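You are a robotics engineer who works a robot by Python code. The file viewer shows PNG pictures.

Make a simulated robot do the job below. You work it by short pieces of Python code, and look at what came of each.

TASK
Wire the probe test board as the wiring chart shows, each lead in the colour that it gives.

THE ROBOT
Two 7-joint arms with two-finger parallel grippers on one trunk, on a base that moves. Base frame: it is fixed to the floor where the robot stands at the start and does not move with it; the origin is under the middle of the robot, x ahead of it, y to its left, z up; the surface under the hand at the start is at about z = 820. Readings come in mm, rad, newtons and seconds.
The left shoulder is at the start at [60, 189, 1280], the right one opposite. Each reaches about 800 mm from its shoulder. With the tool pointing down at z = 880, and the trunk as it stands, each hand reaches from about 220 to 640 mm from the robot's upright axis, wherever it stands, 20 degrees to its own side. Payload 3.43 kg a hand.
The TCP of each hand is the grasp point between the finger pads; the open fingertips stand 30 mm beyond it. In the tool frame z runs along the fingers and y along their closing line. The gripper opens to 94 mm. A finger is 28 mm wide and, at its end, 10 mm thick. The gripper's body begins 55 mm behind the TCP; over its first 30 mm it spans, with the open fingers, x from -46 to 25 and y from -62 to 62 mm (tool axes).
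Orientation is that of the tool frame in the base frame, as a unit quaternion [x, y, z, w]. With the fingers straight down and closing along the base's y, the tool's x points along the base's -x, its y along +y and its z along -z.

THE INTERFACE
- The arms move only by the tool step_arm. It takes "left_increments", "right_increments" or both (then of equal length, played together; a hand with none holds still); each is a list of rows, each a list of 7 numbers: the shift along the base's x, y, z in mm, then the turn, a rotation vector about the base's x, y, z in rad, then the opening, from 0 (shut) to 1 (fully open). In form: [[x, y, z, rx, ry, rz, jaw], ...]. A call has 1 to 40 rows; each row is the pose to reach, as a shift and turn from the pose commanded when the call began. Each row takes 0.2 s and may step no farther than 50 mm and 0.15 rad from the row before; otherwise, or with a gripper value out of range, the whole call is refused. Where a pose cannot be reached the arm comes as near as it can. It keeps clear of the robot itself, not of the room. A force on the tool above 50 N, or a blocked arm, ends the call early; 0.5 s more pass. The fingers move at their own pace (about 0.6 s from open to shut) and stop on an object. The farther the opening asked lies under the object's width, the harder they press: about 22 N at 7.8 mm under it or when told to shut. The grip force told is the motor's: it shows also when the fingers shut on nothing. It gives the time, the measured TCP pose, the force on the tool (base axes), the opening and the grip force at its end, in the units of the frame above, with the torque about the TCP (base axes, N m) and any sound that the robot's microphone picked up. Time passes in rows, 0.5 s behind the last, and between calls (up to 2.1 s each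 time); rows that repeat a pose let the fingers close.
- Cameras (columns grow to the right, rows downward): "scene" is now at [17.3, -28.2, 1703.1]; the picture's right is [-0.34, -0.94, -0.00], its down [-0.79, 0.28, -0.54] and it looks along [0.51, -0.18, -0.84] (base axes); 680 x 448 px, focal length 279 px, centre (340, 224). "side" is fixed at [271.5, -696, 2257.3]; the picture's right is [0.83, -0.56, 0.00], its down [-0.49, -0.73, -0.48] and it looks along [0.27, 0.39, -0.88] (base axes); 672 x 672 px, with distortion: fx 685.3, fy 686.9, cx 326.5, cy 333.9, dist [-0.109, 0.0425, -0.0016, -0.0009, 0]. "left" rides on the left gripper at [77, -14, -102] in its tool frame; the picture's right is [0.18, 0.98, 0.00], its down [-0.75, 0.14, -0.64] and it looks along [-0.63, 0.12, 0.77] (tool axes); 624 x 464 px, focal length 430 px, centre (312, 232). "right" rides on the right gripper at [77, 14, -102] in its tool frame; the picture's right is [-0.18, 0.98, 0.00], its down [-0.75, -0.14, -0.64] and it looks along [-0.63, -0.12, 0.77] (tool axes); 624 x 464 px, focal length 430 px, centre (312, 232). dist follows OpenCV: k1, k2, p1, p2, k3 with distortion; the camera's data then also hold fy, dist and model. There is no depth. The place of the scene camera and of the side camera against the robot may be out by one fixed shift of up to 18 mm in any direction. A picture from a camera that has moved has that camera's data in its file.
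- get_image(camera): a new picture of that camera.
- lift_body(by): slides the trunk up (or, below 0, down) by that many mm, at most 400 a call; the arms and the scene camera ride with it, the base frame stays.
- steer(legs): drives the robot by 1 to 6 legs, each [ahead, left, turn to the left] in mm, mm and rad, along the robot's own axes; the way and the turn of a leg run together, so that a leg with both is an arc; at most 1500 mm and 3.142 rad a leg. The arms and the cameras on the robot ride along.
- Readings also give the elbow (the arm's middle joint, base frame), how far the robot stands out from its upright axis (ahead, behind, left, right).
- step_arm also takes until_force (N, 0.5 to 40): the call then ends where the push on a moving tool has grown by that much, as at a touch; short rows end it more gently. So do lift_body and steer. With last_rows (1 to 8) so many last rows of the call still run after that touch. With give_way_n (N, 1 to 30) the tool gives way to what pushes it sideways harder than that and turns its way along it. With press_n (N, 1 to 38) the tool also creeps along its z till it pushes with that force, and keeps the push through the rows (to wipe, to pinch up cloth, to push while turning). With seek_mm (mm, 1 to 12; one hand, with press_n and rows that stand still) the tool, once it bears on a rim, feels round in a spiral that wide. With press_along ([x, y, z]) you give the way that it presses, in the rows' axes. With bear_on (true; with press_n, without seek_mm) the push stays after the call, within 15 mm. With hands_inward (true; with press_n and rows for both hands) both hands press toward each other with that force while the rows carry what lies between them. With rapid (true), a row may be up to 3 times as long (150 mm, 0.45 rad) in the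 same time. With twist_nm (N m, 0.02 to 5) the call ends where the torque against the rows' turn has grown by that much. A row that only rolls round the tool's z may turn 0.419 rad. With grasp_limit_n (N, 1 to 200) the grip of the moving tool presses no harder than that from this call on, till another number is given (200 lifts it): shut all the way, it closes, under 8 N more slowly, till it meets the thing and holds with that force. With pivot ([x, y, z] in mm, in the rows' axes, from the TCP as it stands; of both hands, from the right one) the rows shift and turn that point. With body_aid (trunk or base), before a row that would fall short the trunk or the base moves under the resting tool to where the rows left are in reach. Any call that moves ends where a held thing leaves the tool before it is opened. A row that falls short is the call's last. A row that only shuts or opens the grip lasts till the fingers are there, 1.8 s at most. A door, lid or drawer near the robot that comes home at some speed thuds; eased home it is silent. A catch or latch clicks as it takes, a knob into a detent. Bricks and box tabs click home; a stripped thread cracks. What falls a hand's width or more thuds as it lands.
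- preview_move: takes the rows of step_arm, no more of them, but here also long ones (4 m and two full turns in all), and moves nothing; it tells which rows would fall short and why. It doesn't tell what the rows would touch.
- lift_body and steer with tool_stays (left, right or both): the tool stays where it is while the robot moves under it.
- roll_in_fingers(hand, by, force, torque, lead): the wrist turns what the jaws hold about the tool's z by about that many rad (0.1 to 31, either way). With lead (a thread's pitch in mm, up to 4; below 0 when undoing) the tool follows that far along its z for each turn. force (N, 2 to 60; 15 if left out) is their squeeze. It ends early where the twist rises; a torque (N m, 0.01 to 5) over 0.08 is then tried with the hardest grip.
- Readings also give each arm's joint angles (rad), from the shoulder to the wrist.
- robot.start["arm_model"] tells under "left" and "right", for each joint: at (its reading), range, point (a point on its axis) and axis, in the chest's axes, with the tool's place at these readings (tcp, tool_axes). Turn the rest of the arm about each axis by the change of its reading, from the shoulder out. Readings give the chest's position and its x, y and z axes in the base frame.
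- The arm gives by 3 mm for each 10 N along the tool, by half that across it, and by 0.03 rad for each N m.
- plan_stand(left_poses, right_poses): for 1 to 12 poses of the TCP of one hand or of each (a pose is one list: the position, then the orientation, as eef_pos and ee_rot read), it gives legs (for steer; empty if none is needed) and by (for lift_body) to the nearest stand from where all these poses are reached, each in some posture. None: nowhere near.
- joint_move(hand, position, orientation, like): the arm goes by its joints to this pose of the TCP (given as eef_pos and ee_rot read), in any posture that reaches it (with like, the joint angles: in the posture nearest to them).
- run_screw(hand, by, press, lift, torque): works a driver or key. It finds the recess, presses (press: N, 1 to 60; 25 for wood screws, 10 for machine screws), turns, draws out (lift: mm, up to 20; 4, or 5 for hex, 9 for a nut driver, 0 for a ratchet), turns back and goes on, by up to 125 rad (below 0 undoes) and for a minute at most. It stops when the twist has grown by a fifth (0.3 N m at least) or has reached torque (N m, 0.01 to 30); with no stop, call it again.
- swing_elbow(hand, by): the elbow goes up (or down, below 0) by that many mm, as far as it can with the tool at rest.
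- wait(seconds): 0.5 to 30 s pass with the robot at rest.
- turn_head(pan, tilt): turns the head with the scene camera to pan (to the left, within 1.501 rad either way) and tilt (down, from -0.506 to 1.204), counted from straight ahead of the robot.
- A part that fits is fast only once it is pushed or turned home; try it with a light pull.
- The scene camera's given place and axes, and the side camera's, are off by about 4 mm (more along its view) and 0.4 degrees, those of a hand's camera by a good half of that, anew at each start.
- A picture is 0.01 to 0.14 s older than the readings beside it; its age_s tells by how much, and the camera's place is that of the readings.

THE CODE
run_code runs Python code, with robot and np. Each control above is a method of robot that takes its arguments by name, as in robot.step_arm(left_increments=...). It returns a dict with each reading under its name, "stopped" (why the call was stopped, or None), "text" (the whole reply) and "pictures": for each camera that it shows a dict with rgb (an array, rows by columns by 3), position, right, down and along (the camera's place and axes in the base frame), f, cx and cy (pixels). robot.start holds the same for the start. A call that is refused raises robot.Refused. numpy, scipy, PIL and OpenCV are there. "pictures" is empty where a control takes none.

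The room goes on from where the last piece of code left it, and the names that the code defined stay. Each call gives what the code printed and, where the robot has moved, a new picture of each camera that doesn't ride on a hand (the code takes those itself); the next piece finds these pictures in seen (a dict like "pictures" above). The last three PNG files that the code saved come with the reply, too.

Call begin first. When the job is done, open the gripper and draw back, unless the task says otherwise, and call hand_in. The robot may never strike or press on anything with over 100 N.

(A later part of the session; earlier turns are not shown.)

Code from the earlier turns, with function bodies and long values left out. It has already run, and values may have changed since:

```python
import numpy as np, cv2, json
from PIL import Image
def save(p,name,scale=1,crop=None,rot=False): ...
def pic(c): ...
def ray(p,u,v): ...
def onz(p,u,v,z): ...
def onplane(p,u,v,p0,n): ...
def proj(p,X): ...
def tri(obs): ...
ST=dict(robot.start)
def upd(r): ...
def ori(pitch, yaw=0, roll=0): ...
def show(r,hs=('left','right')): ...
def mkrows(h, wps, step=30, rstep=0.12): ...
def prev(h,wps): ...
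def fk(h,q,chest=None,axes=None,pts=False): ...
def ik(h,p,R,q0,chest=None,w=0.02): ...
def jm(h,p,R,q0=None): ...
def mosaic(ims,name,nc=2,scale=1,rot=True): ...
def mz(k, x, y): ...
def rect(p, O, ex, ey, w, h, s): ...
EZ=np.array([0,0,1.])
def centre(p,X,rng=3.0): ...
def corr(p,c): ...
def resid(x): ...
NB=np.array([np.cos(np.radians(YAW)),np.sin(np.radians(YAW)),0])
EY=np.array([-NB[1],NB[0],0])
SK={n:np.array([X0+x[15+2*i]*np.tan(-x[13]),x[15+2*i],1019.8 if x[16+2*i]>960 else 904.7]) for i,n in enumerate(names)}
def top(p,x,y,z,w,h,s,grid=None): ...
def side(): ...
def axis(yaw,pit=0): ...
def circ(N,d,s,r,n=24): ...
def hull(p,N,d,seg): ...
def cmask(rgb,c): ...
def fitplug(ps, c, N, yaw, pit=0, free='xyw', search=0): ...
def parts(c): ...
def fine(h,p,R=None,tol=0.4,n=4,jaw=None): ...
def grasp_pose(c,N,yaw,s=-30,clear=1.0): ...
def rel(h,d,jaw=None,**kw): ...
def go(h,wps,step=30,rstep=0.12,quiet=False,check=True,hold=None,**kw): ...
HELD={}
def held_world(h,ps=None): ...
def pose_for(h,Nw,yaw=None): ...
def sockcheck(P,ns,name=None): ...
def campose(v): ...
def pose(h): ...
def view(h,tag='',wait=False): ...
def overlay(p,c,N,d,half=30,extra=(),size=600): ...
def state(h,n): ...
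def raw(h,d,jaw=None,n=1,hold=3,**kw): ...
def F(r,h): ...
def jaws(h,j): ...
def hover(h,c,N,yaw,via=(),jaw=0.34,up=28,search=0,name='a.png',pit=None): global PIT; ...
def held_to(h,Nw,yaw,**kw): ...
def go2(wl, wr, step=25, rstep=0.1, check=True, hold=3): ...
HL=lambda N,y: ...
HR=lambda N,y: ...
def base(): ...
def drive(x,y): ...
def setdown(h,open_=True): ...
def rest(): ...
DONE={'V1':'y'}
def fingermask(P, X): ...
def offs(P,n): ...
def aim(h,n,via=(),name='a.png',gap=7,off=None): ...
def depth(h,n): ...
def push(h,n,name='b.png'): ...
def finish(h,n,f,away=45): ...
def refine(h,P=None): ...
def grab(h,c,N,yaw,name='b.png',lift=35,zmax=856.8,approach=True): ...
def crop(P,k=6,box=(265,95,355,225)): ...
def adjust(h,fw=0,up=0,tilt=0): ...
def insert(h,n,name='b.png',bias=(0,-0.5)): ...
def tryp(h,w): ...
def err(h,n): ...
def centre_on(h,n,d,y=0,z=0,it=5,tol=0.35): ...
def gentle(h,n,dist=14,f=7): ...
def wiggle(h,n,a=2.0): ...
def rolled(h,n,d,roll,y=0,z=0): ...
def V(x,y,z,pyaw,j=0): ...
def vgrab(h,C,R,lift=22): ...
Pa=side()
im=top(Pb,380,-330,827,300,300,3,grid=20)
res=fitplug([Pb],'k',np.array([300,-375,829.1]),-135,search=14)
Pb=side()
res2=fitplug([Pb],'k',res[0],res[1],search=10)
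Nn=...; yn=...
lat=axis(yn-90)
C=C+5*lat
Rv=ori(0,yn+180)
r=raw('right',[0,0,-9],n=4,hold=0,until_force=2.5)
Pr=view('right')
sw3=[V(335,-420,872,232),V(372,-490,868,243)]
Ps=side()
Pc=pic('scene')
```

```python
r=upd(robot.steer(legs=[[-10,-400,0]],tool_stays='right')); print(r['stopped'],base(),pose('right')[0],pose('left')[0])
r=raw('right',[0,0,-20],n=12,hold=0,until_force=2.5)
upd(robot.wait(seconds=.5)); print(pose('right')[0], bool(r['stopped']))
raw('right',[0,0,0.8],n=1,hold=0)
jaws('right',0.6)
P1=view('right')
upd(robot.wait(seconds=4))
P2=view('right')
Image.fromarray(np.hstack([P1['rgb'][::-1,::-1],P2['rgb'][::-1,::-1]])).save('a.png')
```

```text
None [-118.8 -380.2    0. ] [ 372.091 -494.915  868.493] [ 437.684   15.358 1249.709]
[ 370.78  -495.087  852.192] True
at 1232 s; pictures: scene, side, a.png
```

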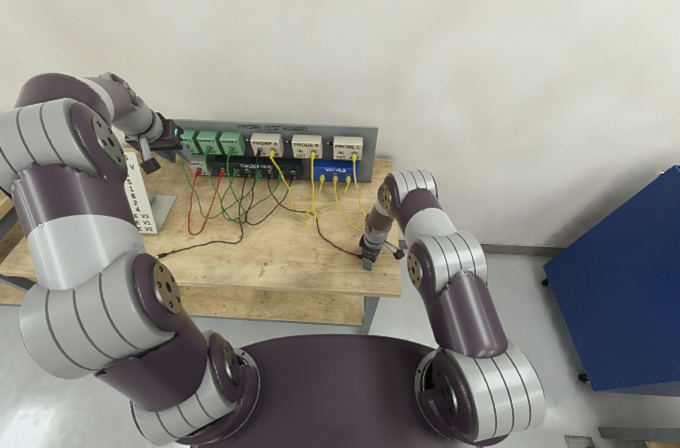

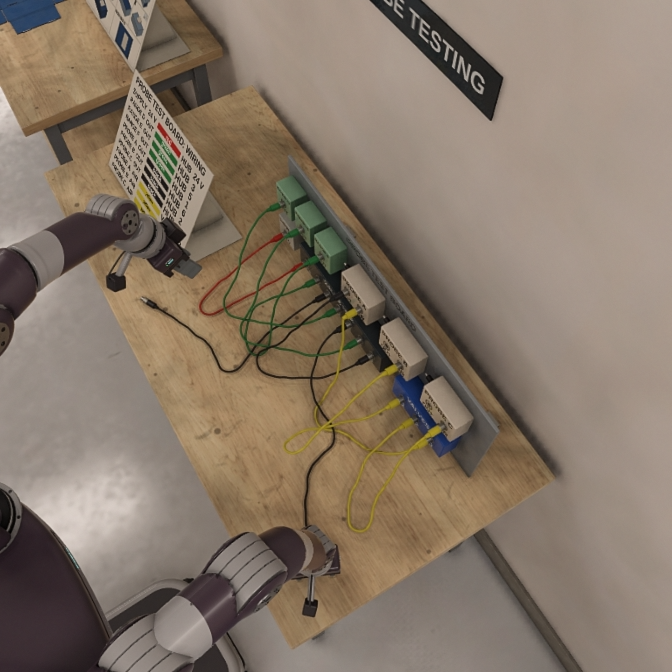

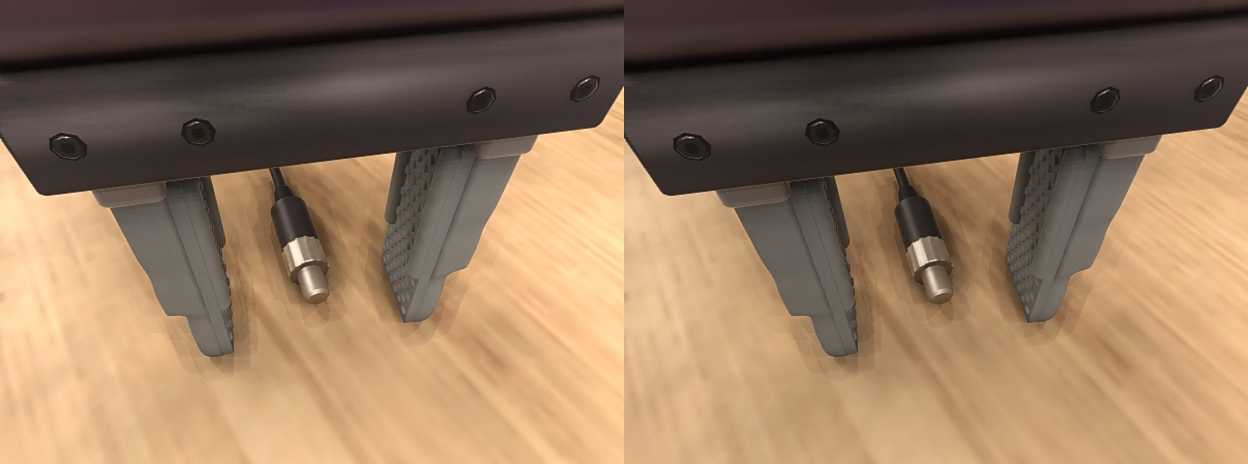

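```python
res=fitplug([P2],'k',np.array([372,-490,829.1]),-116,search=8); print(res)
p,R=pose('right')
go('right',[(p+np.array([0,0,60]),R,0.6),(np.array([390,-620,1000.]),ori(5,30),0.3),(np.array([440,-740,1090.]),ori(15,0),0.3)],quiet=True)
Ps=side()
res=fitplug([Ps],'k',np.array([372,-490,829.1]),-116,search=8); print(res)
im=top(Ps,420,-440,827,240,240,3,grid=20); Image.fromarray(im).save('a.png')
def GP(N,yaw,up=0,j=0):
    gp,gR=grasp_pose('k',np.array([N[0],N[1],829.1]),yaw,s=-32)[:2]
    return (gp+np.array([0,0,up]),gR,j)
viaL=[(np.array([450,-200,1150.]),ori(18,-20),0.3),(np.array([420,-380,1030.]),ori(18,-60),0.3),(np.array([395,-450,940.]),ori(24,-100),0.3)]
carry=[GP((372,-490),-116,32),GP((372,-490),-116,0),GP((420,-460),-80,30),GP((480,-410),-45,35),GP((540,-385),-20,60)]
t=prev('left',viaL+carry)
```

```text
(array([ 379.083, -480.343,  829.1  ]), np.float64(-113.1373679409091), 0, np.float64(99.3614074450365))
(array([ 379.322, -484.132,  829.1  ]), np.float64(-113.89262635030865), 0, np.float64(237.4077573870956))
every row is in reach
at 1236 s; pictures: scene, side, a.png
```

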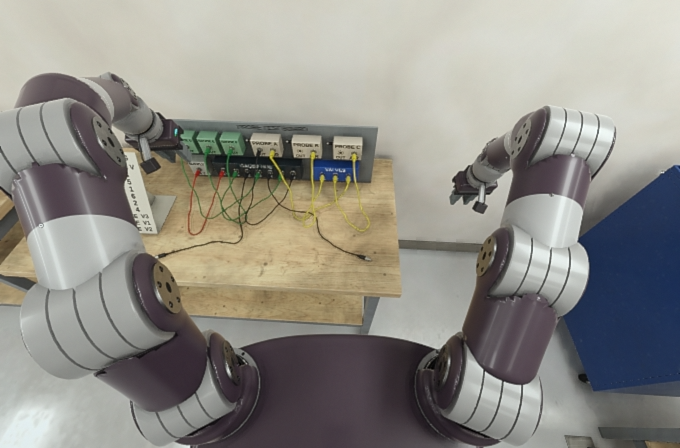

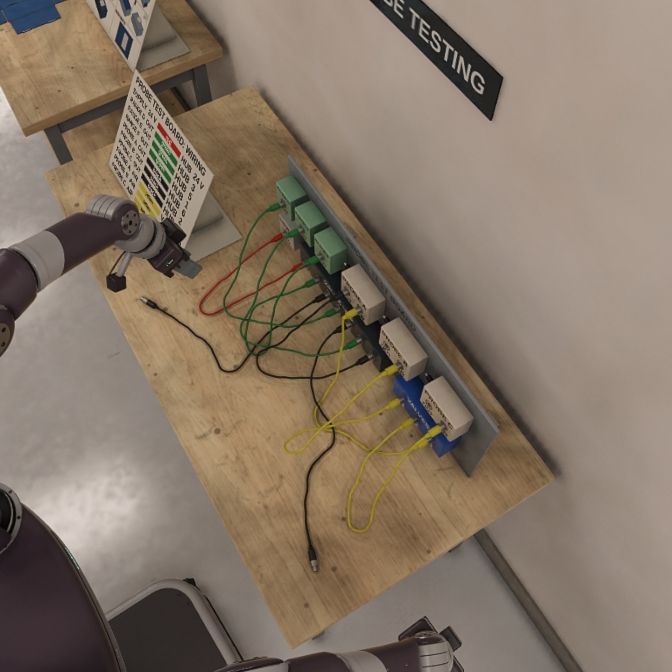

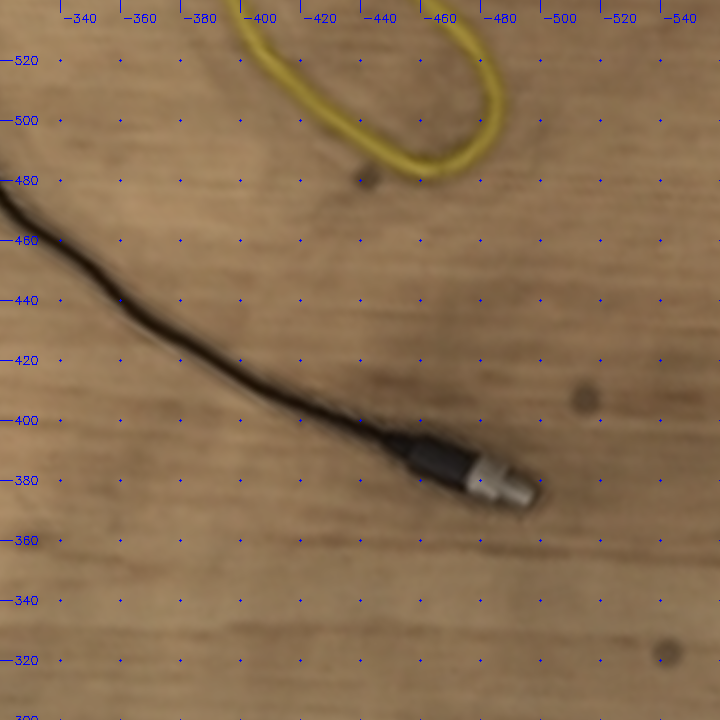

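```python
go('left',viaL[:2],quiet=True)
N,yw=hover('left','k',(379,-483),-113.5,via=viaL[2:],jaw=0.3,up=30,search=6)
```

```text
left plug [ 379.3 -481.6  829.1] yaw -113.3 score 223 [-0.328, 1.412, 0.471, 0.471, 0.606, 0.923, -2.054]
at 1243 s; pictures: scene, side, a.png
```

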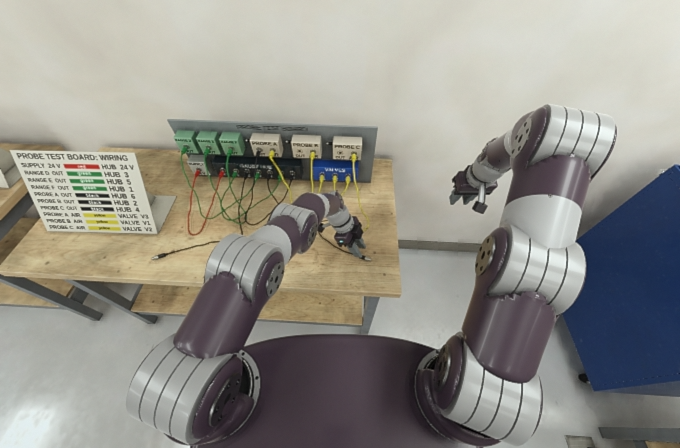

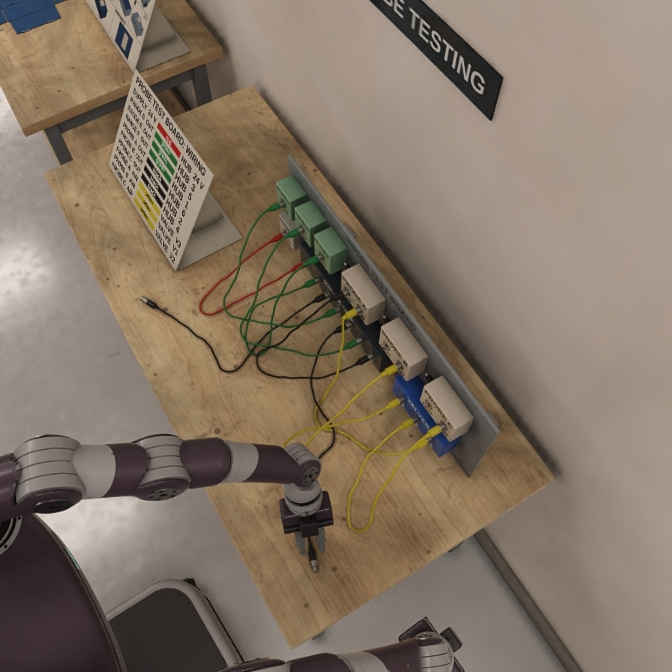

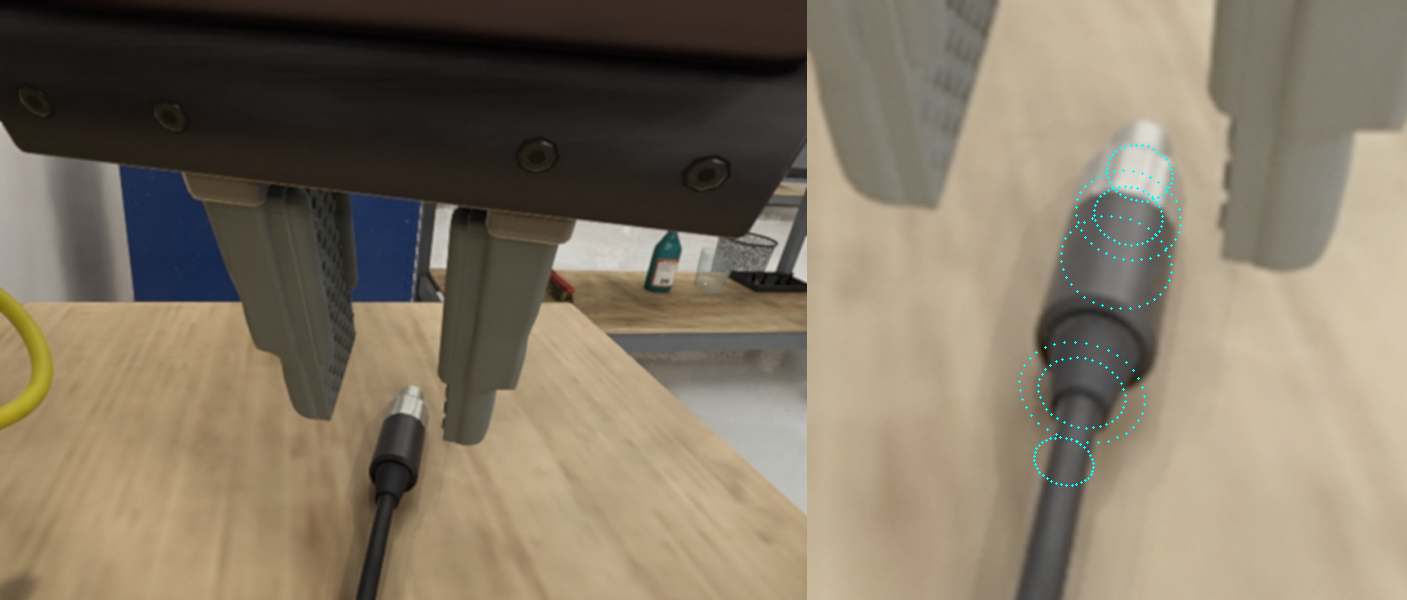

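```python
Pl=view('left')
ims=[]
cands=[(N+5.5*axis(yw),yw+1),(N+6.5*axis(yw),yw+2)]
for N2,y2 in cands: ims.append(overlay(Pl,'k',N2,axis(y2),half=36))
Image.fromarray(np.hstack(ims)).save('a.png')
```

```text
at 1243 s; pictures: a.png
```

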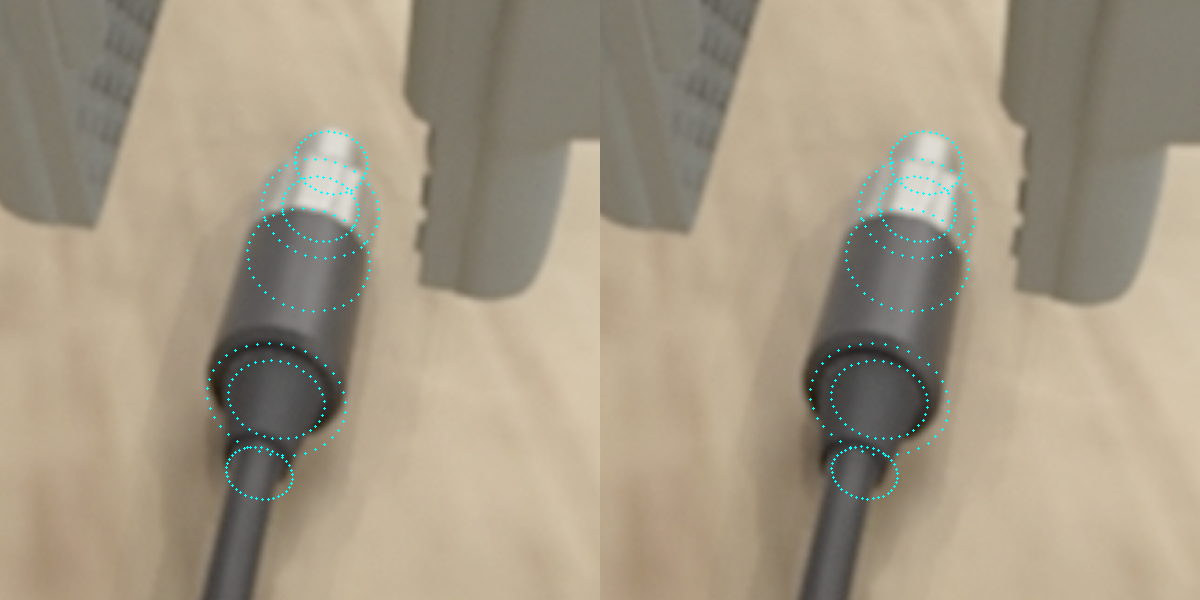

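```python
grab('left','k',N+5.2*axis(yw),yw+1,name='a.png',lift=25)
print(ST['left_joint angles'],HELD['left'])
```

```text
touch z 852.8 stopped [0.3, 0.3, 1.3]
width 13.6 fw 29.0 down 24.0
 seat shift 2.6
[-0.344, 1.407, 0.419, 0.581, 0.642, 0.86, -2.072] {'c': 'k', 'N': array([-17.151,   0.   ,  35.901]), 'd': array([-0.891,  0.   ,  0.455])}
at 1250 s; pictures: scene, side, a.png
```

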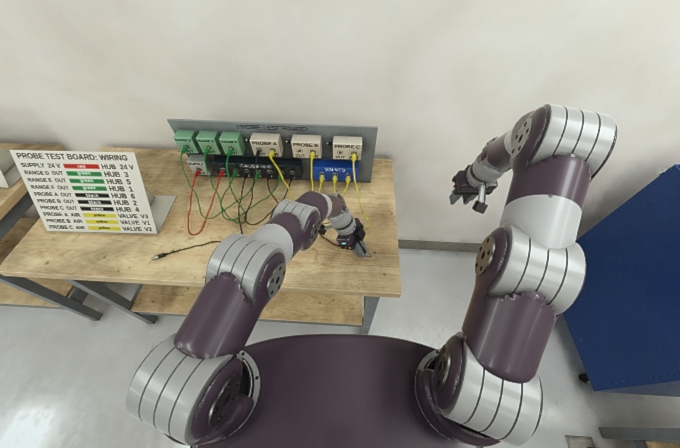

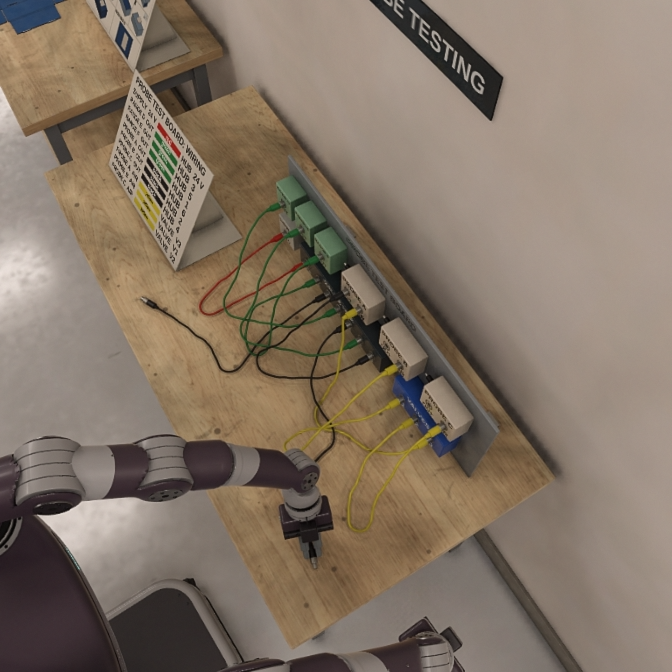

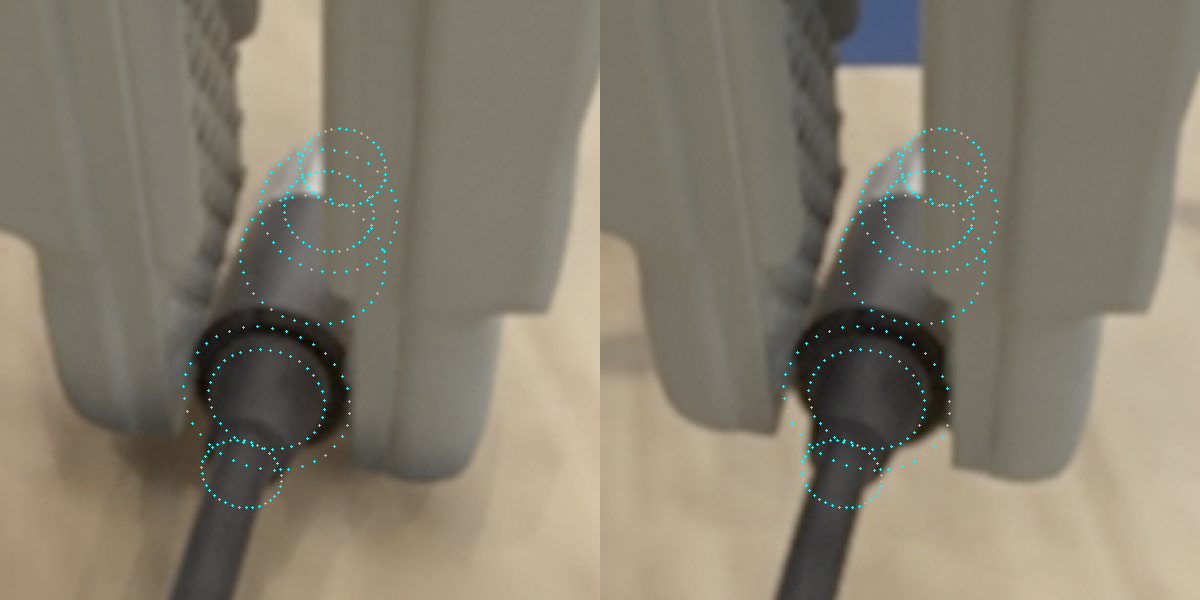

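```python
adjust('left',tilt=-2.5)
go('left',[HL([420,-455,880],-80),HL([475,-410,915],-45),HL([540,-390,970],-20)],step=14,rstep=0.08)
print(ST['left_joint angles'])
r=upd(robot.steer(legs=[[95,-90,0]],tool_stays='left')); print(r['stopped'],base(),held_world('left')[0],ST['left_joint angles'],pose('right')[0])
go('left',[HL([610,-386,1015],-5)],step=12,rstep=0.08)
Ps=side(); save(Ps,'b.png',3,crop=(200,280,500,580))
Pl=view('left'); save(Pl,'a.png',2,rot=True)
```

```text
t 1255.2 stopped None
  left [507.2, -380.0, 992.3] pitch 29.5 roll 0.0 yaw -20.0 F [0.4, 0.3, -1.0] T [0.0, 0.01, 0.02] w 13.6 g 22.3
[-0.311, 1.311, -0.218, 1.457, 0.218, 0.077, -0.248]
None [-109.1 -396.7    0. ] [ 539.096 -390.475  967.563] [-0.302, 1.281, -0.199, 1.503, 0.431, 0.045, -0.469] [ 448.365 -748.203 1091.324]
t 1258.7 stopped None
  left [575.4, -383.4, 1038.5] pitch 29.6 roll 0.3 yaw -5.1 F [-0.7, -0.4, -0.6] T [-0.01, -0.02, -0.01] w 13.6 g 22.2
at 1259 s; pictures: scene, side, b.png, a.png
```

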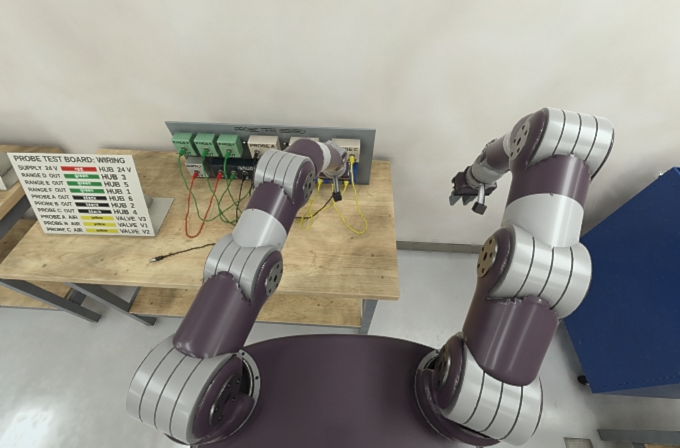

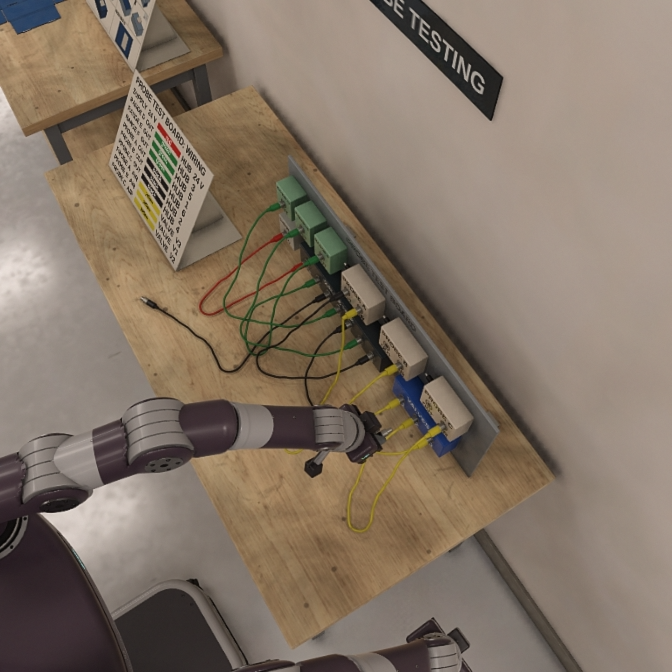

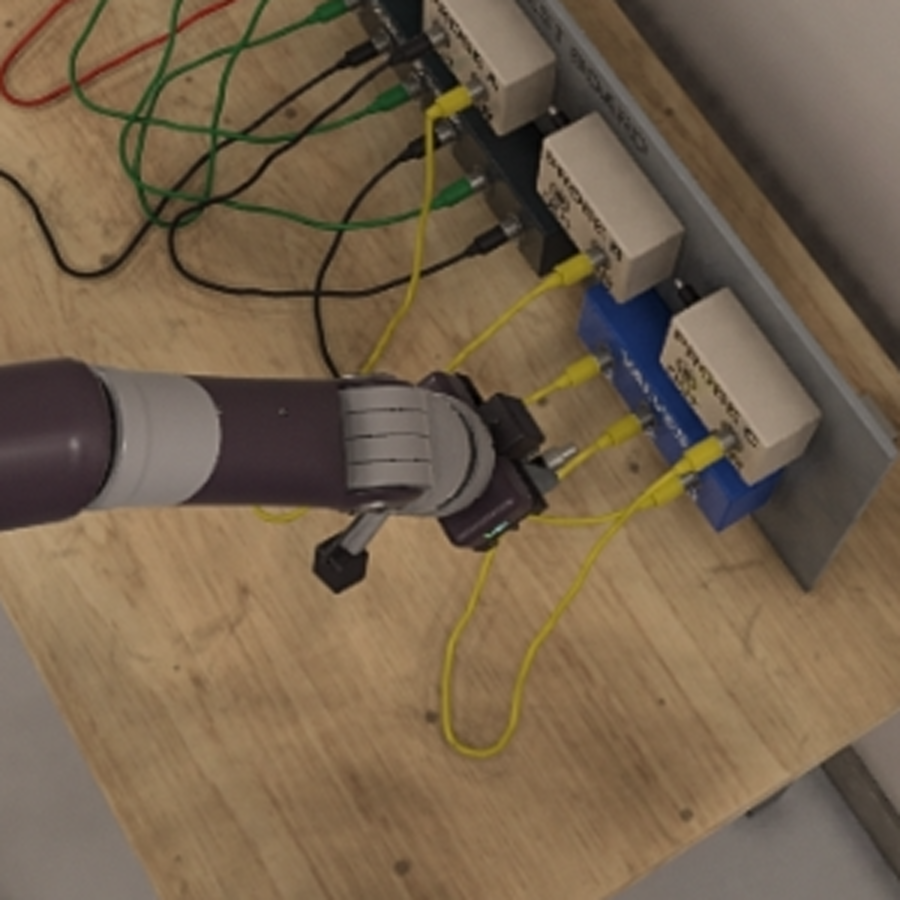

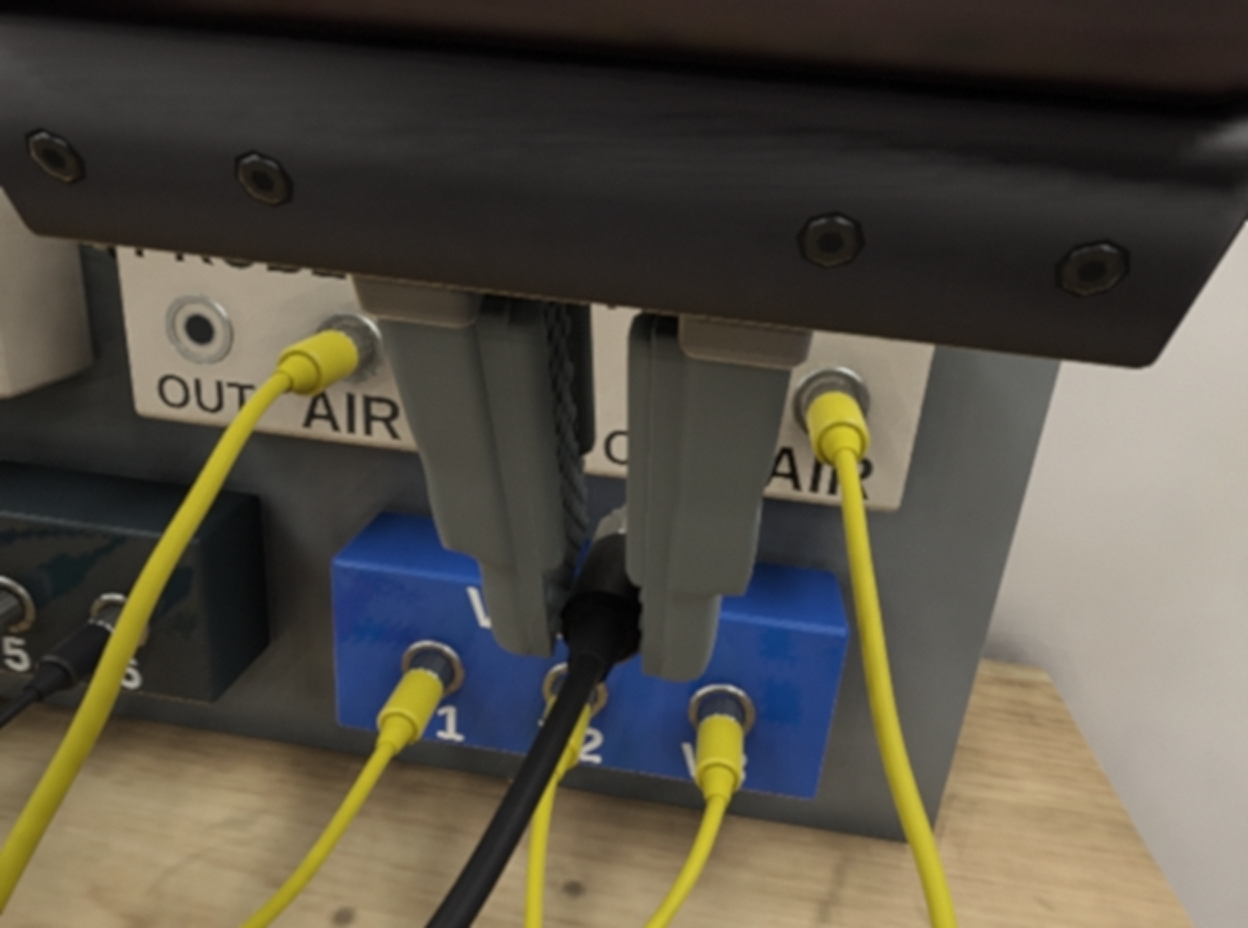

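```python
print(ST['left_joint angles'])
r=upd(robot.lift_body(by=-75,tool_stays='left')); print(r['stopped'],held_world('left')[0],ST['left_joint angles'],ST['chest position'])
r=upd(robot.steer(legs=[[85,-70,0]],tool_stays='left')); print(r['stopped'],base(),held_world('left')[0],ST['left_joint angles'],pose('right')[0])
t=prev('left',[HL(np.array(SK['Co'])-20*NB,-3.2),HL(np.array(SK['Co'])+12*NB,-3.2)])
```

```text
[-0.318, 1.403, -0.295, 1.129, -0.295, 0.412, 0.471]
None [ 608.572 -384.861 1017.743] [-0.318, 1.267, -0.326, 1.183, -0.236, 0.522, 0.403] [-106.6, -391.7, 1218.7]
None [ -25.4   -461.1     -0.009] [ 609.192 -383.875 1016.693] [-0.227, 0.922, -0.213, 1.784, -0.492, 0.152, 0.607] [ 532.726 -818.306 1015.449]
every row is in reach
at 1263 s; pictures: scene, side
```

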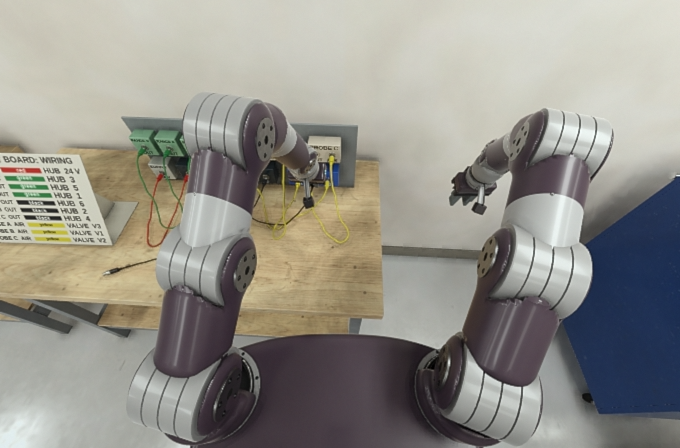

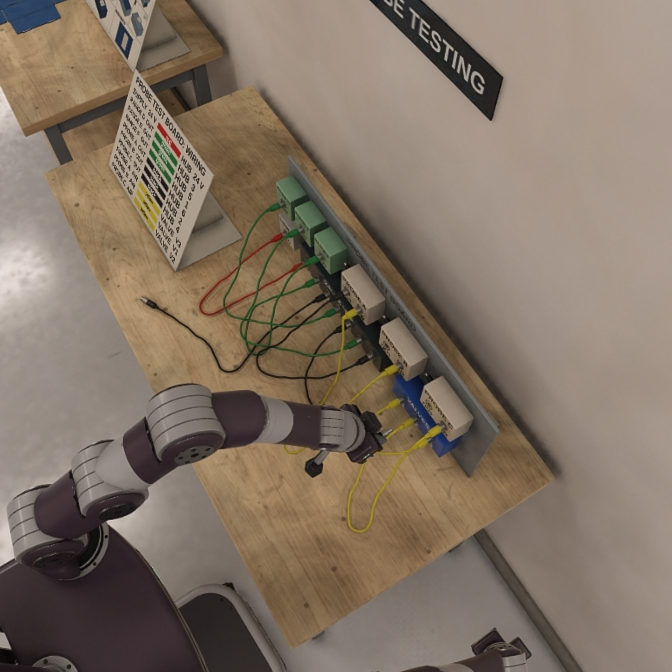

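```python
go('left',[HL([655,-386,1020],-3.2)],step=10)
aim('left','Co',name='a.png')
print(ST['left_ft_force'],ST['left_joint angles'])
Ps=side(); save(Ps,'b.png',3,crop=(200,280,500,580))
```

```text
t 1264.8 stopped None
  left [620.4, -386.5, 1043.4] pitch 29.4 roll -0.0 yaw -3.4 F [0.1, 0.0, 0.2] T [-0.01, 0.01, -0.02] w 13.6 g 21.7
 aim Co {} err -1.4 3.3 depth -16.4
 aim Co {} err 0.6 0.2 depth -16.5
[-0.9, -0.6, 0.6] [-0.204, 1.189, -0.283, 1.272, -0.164, 0.456, 0.276]
at 1268 s; pictures: scene, side, a.png, b.png
```

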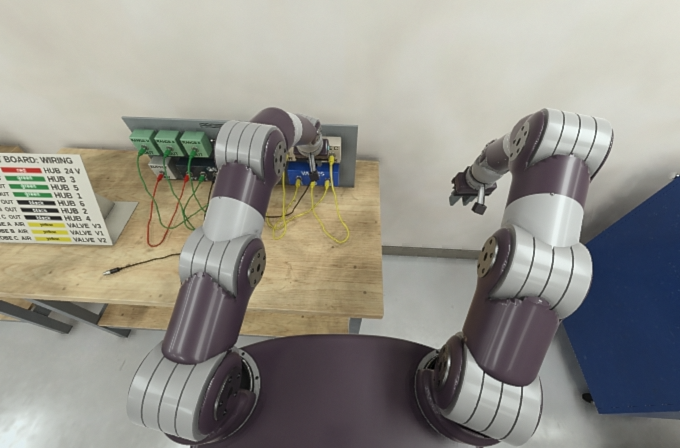

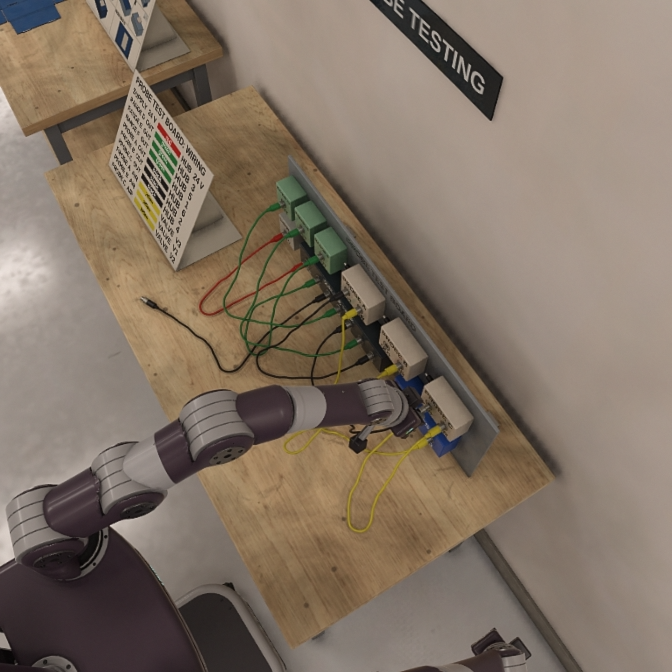

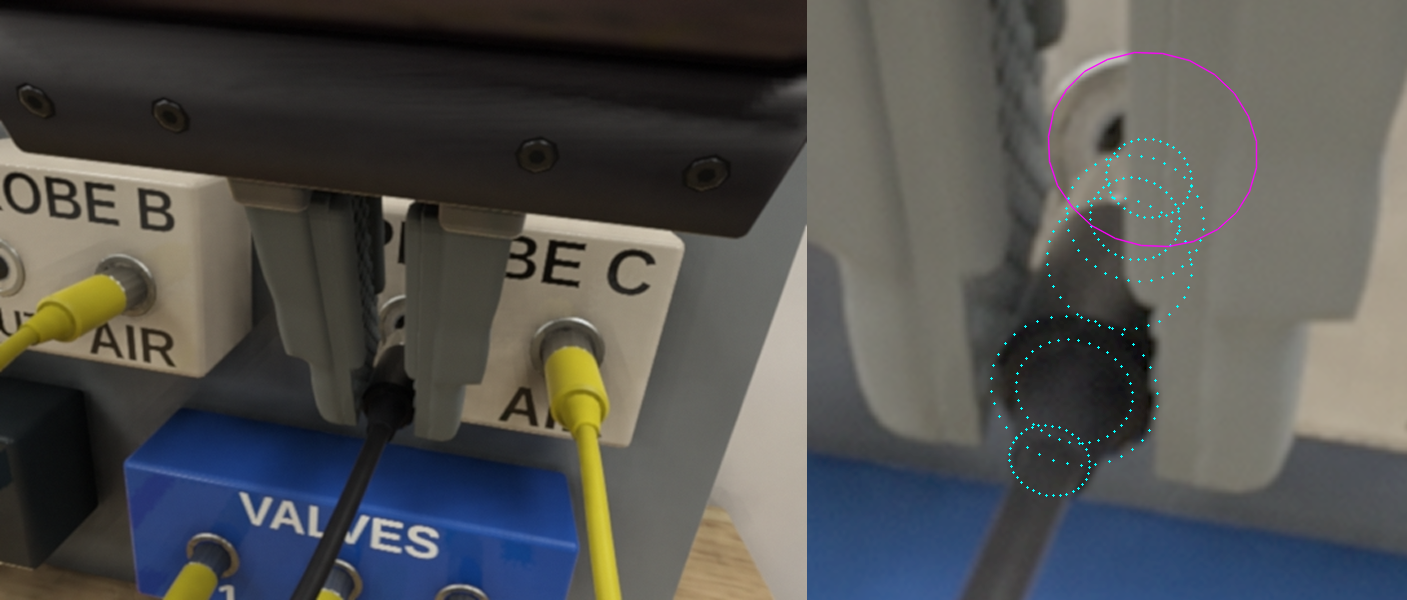

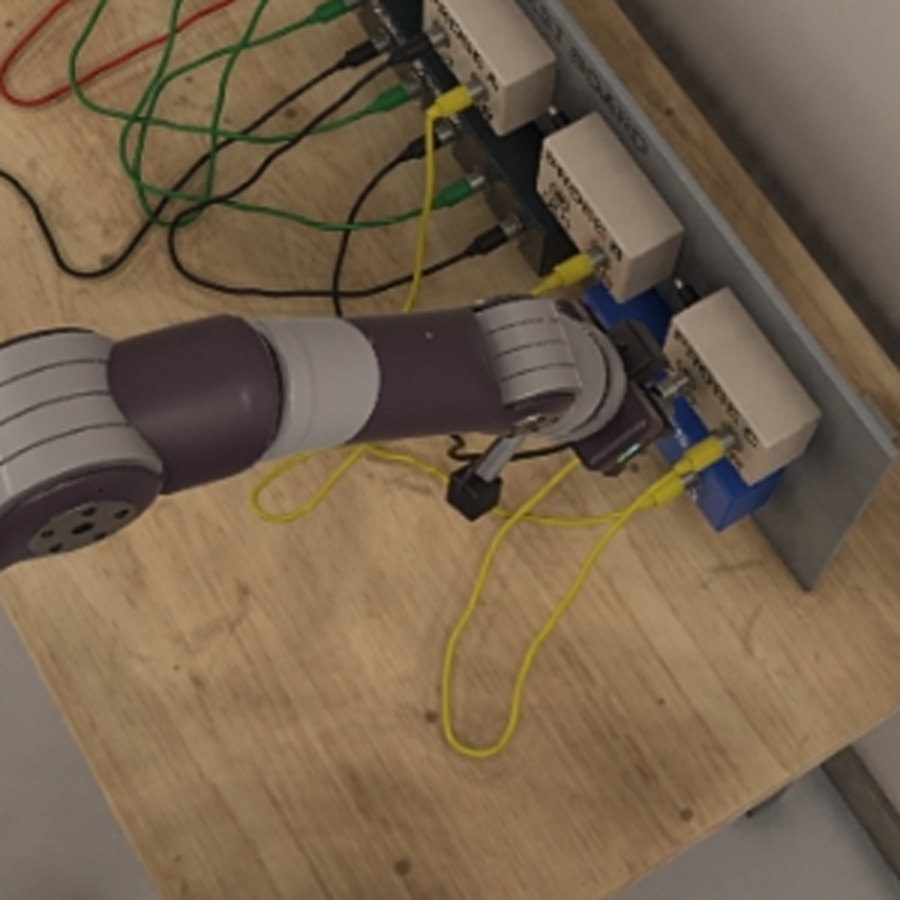

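```python
raw('left',list(0.4*EY+0.5*EZ),n=1,hold=3)
print(state('left','Co'))
hd=gentle('left','Co',14,7)
wiggle('left','Co',1.6)
Pl=view('left')
im=np.ascontiguousarray(cv2.resize(Pl['rgb'],None,fx=5,fy=5,interpolation=cv2.INTER_CUBIC))[::-1,::-1]
Image.fromarray(np.ascontiguousarray(im[900:1900,700:2500])).save('a.png')
```

```text
depth -15.0 y 0.0 z 0.6
depth -8.9 y -0.3 z 0.7 [-1.1, 0.2, -0.6] stopped None
   depth -9.4 y 2.0 z 1.8 [-3.7 -1.6  0.4]
   depth -9.8 y 0.9 z 2.2 [-4.9  4.8  1.1]
   depth -8.7 y 0.4 z 1.1 [-3.8  2.  -0.9]
   depth -9.9 y 1.9 z 0.5 [-4.3  2.6  2.9]
 dFy 6.4 dFz 3.8
at 1277 s; pictures: scene, side, a.png
```

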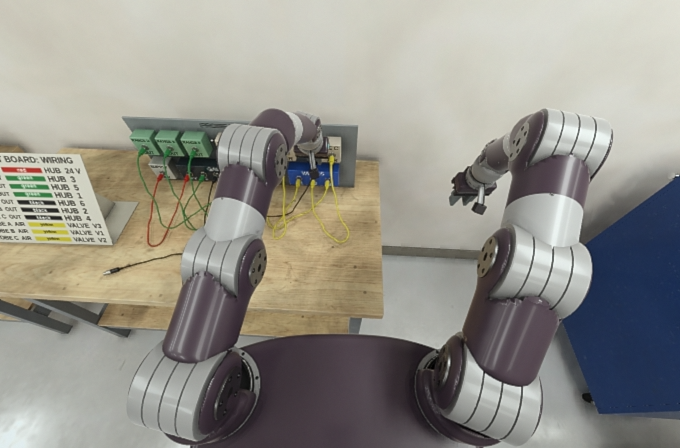

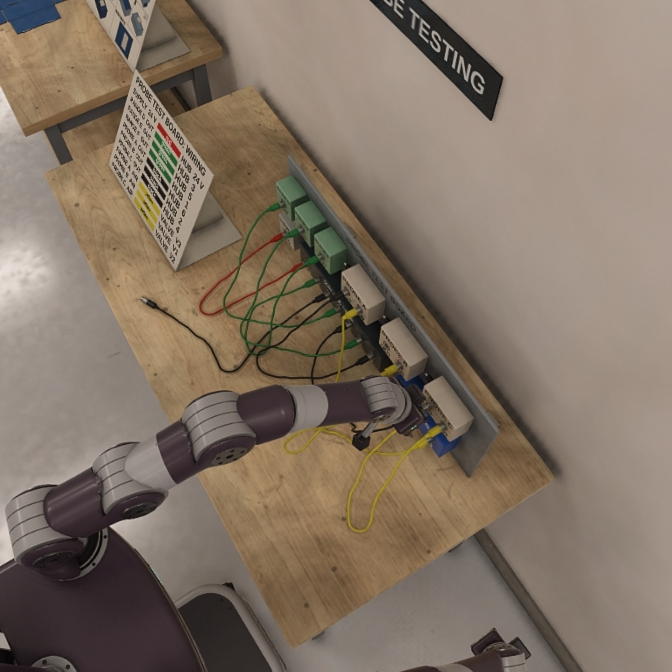

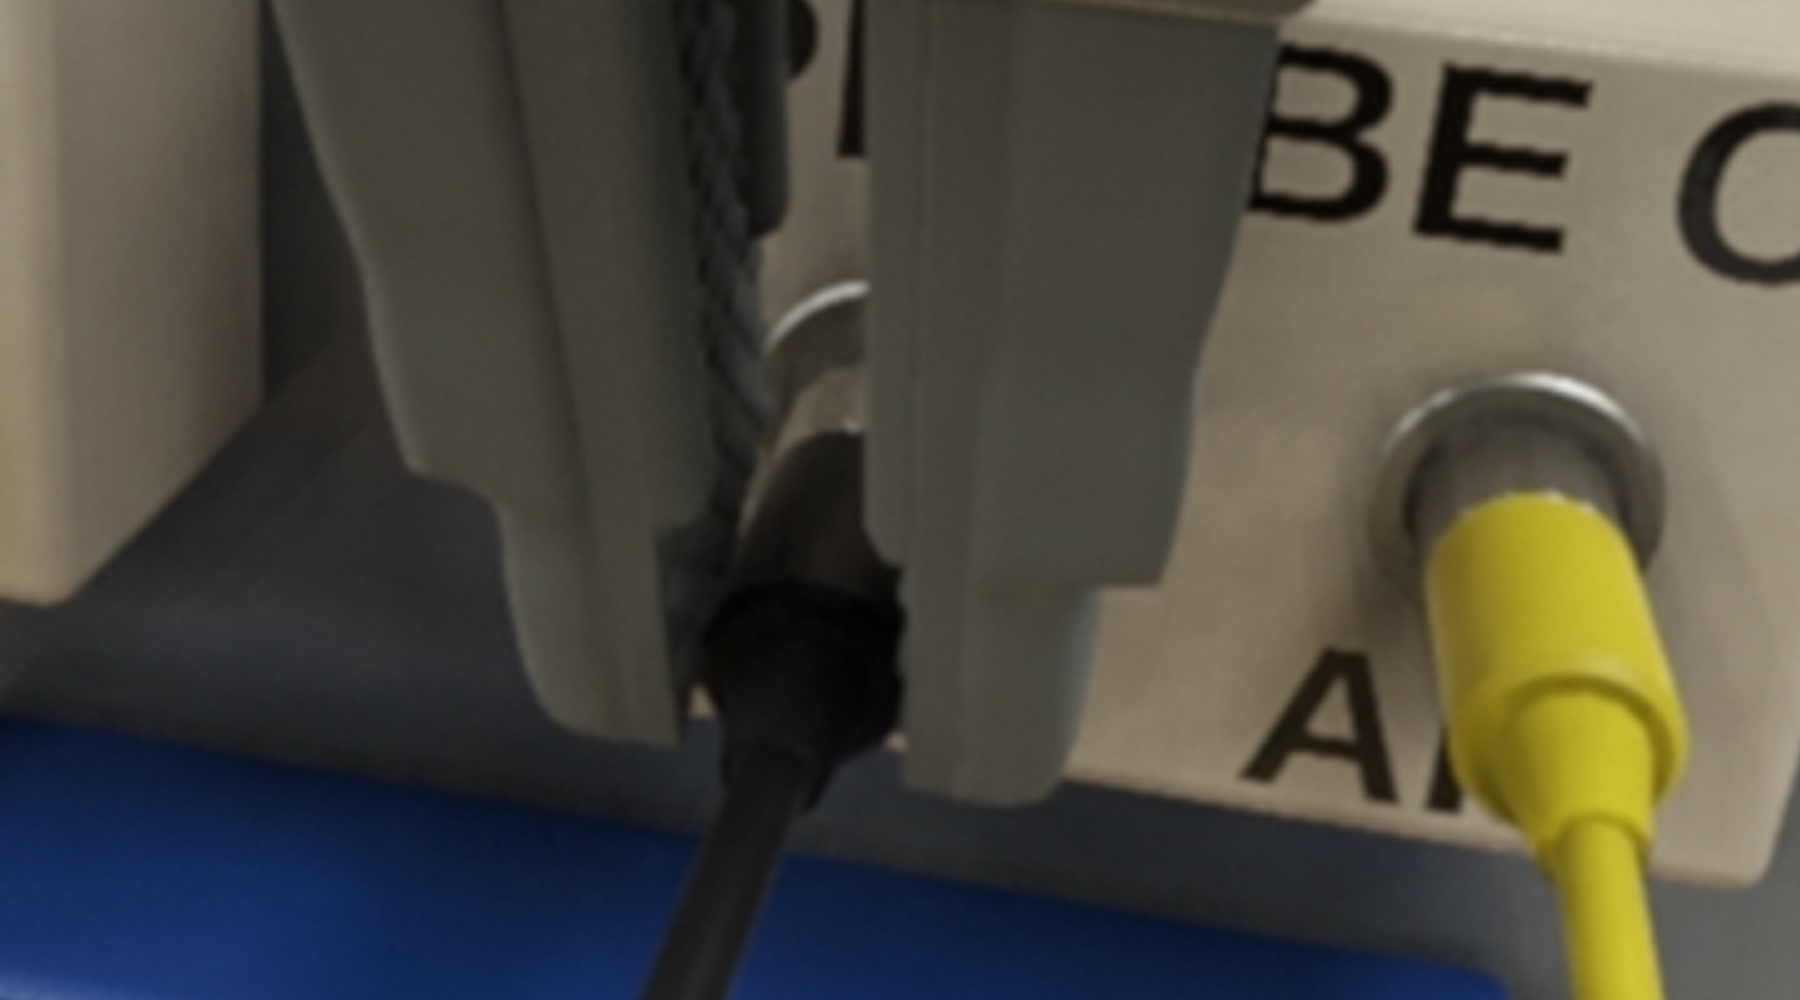

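```python
raw('left',list(0.6*EY+0.4*EZ),n=1,hold=2)
hd=gentle('left','Co',11,20)
if hd and 'snap' in str(hd):
    finish('left','Co',F(upd(robot.wait(seconds=.5)),'left'))
print(DONE)
Pl=view('left'); save(Pl,'a.png',2,rot=True)
```

```text
HEARD snap
depth -5.0 y 1.9 z 1.3 [-15.5, 2.3, 1.9]  snap
 pull 6.1 N depth -5.4 -> -4.3
{'V1': 'y', 'H4': 'k', 'H2': 'k', 'H1': 'g', 'F': 'g', 'S': 'r', 'H24': 'r', 'H3': 'g', 'D': 'g', 'Ba': 'y', 'V3': 'y', 'H5': 'g', 'E': 'g', 'H6': 'k', 'Ao': 'k', 'V2': 'y', 'Ca': 'y', 'Aa': 'y', 'Co': 'k'}
at 1286 s; pictures: scene, side, a.png
```

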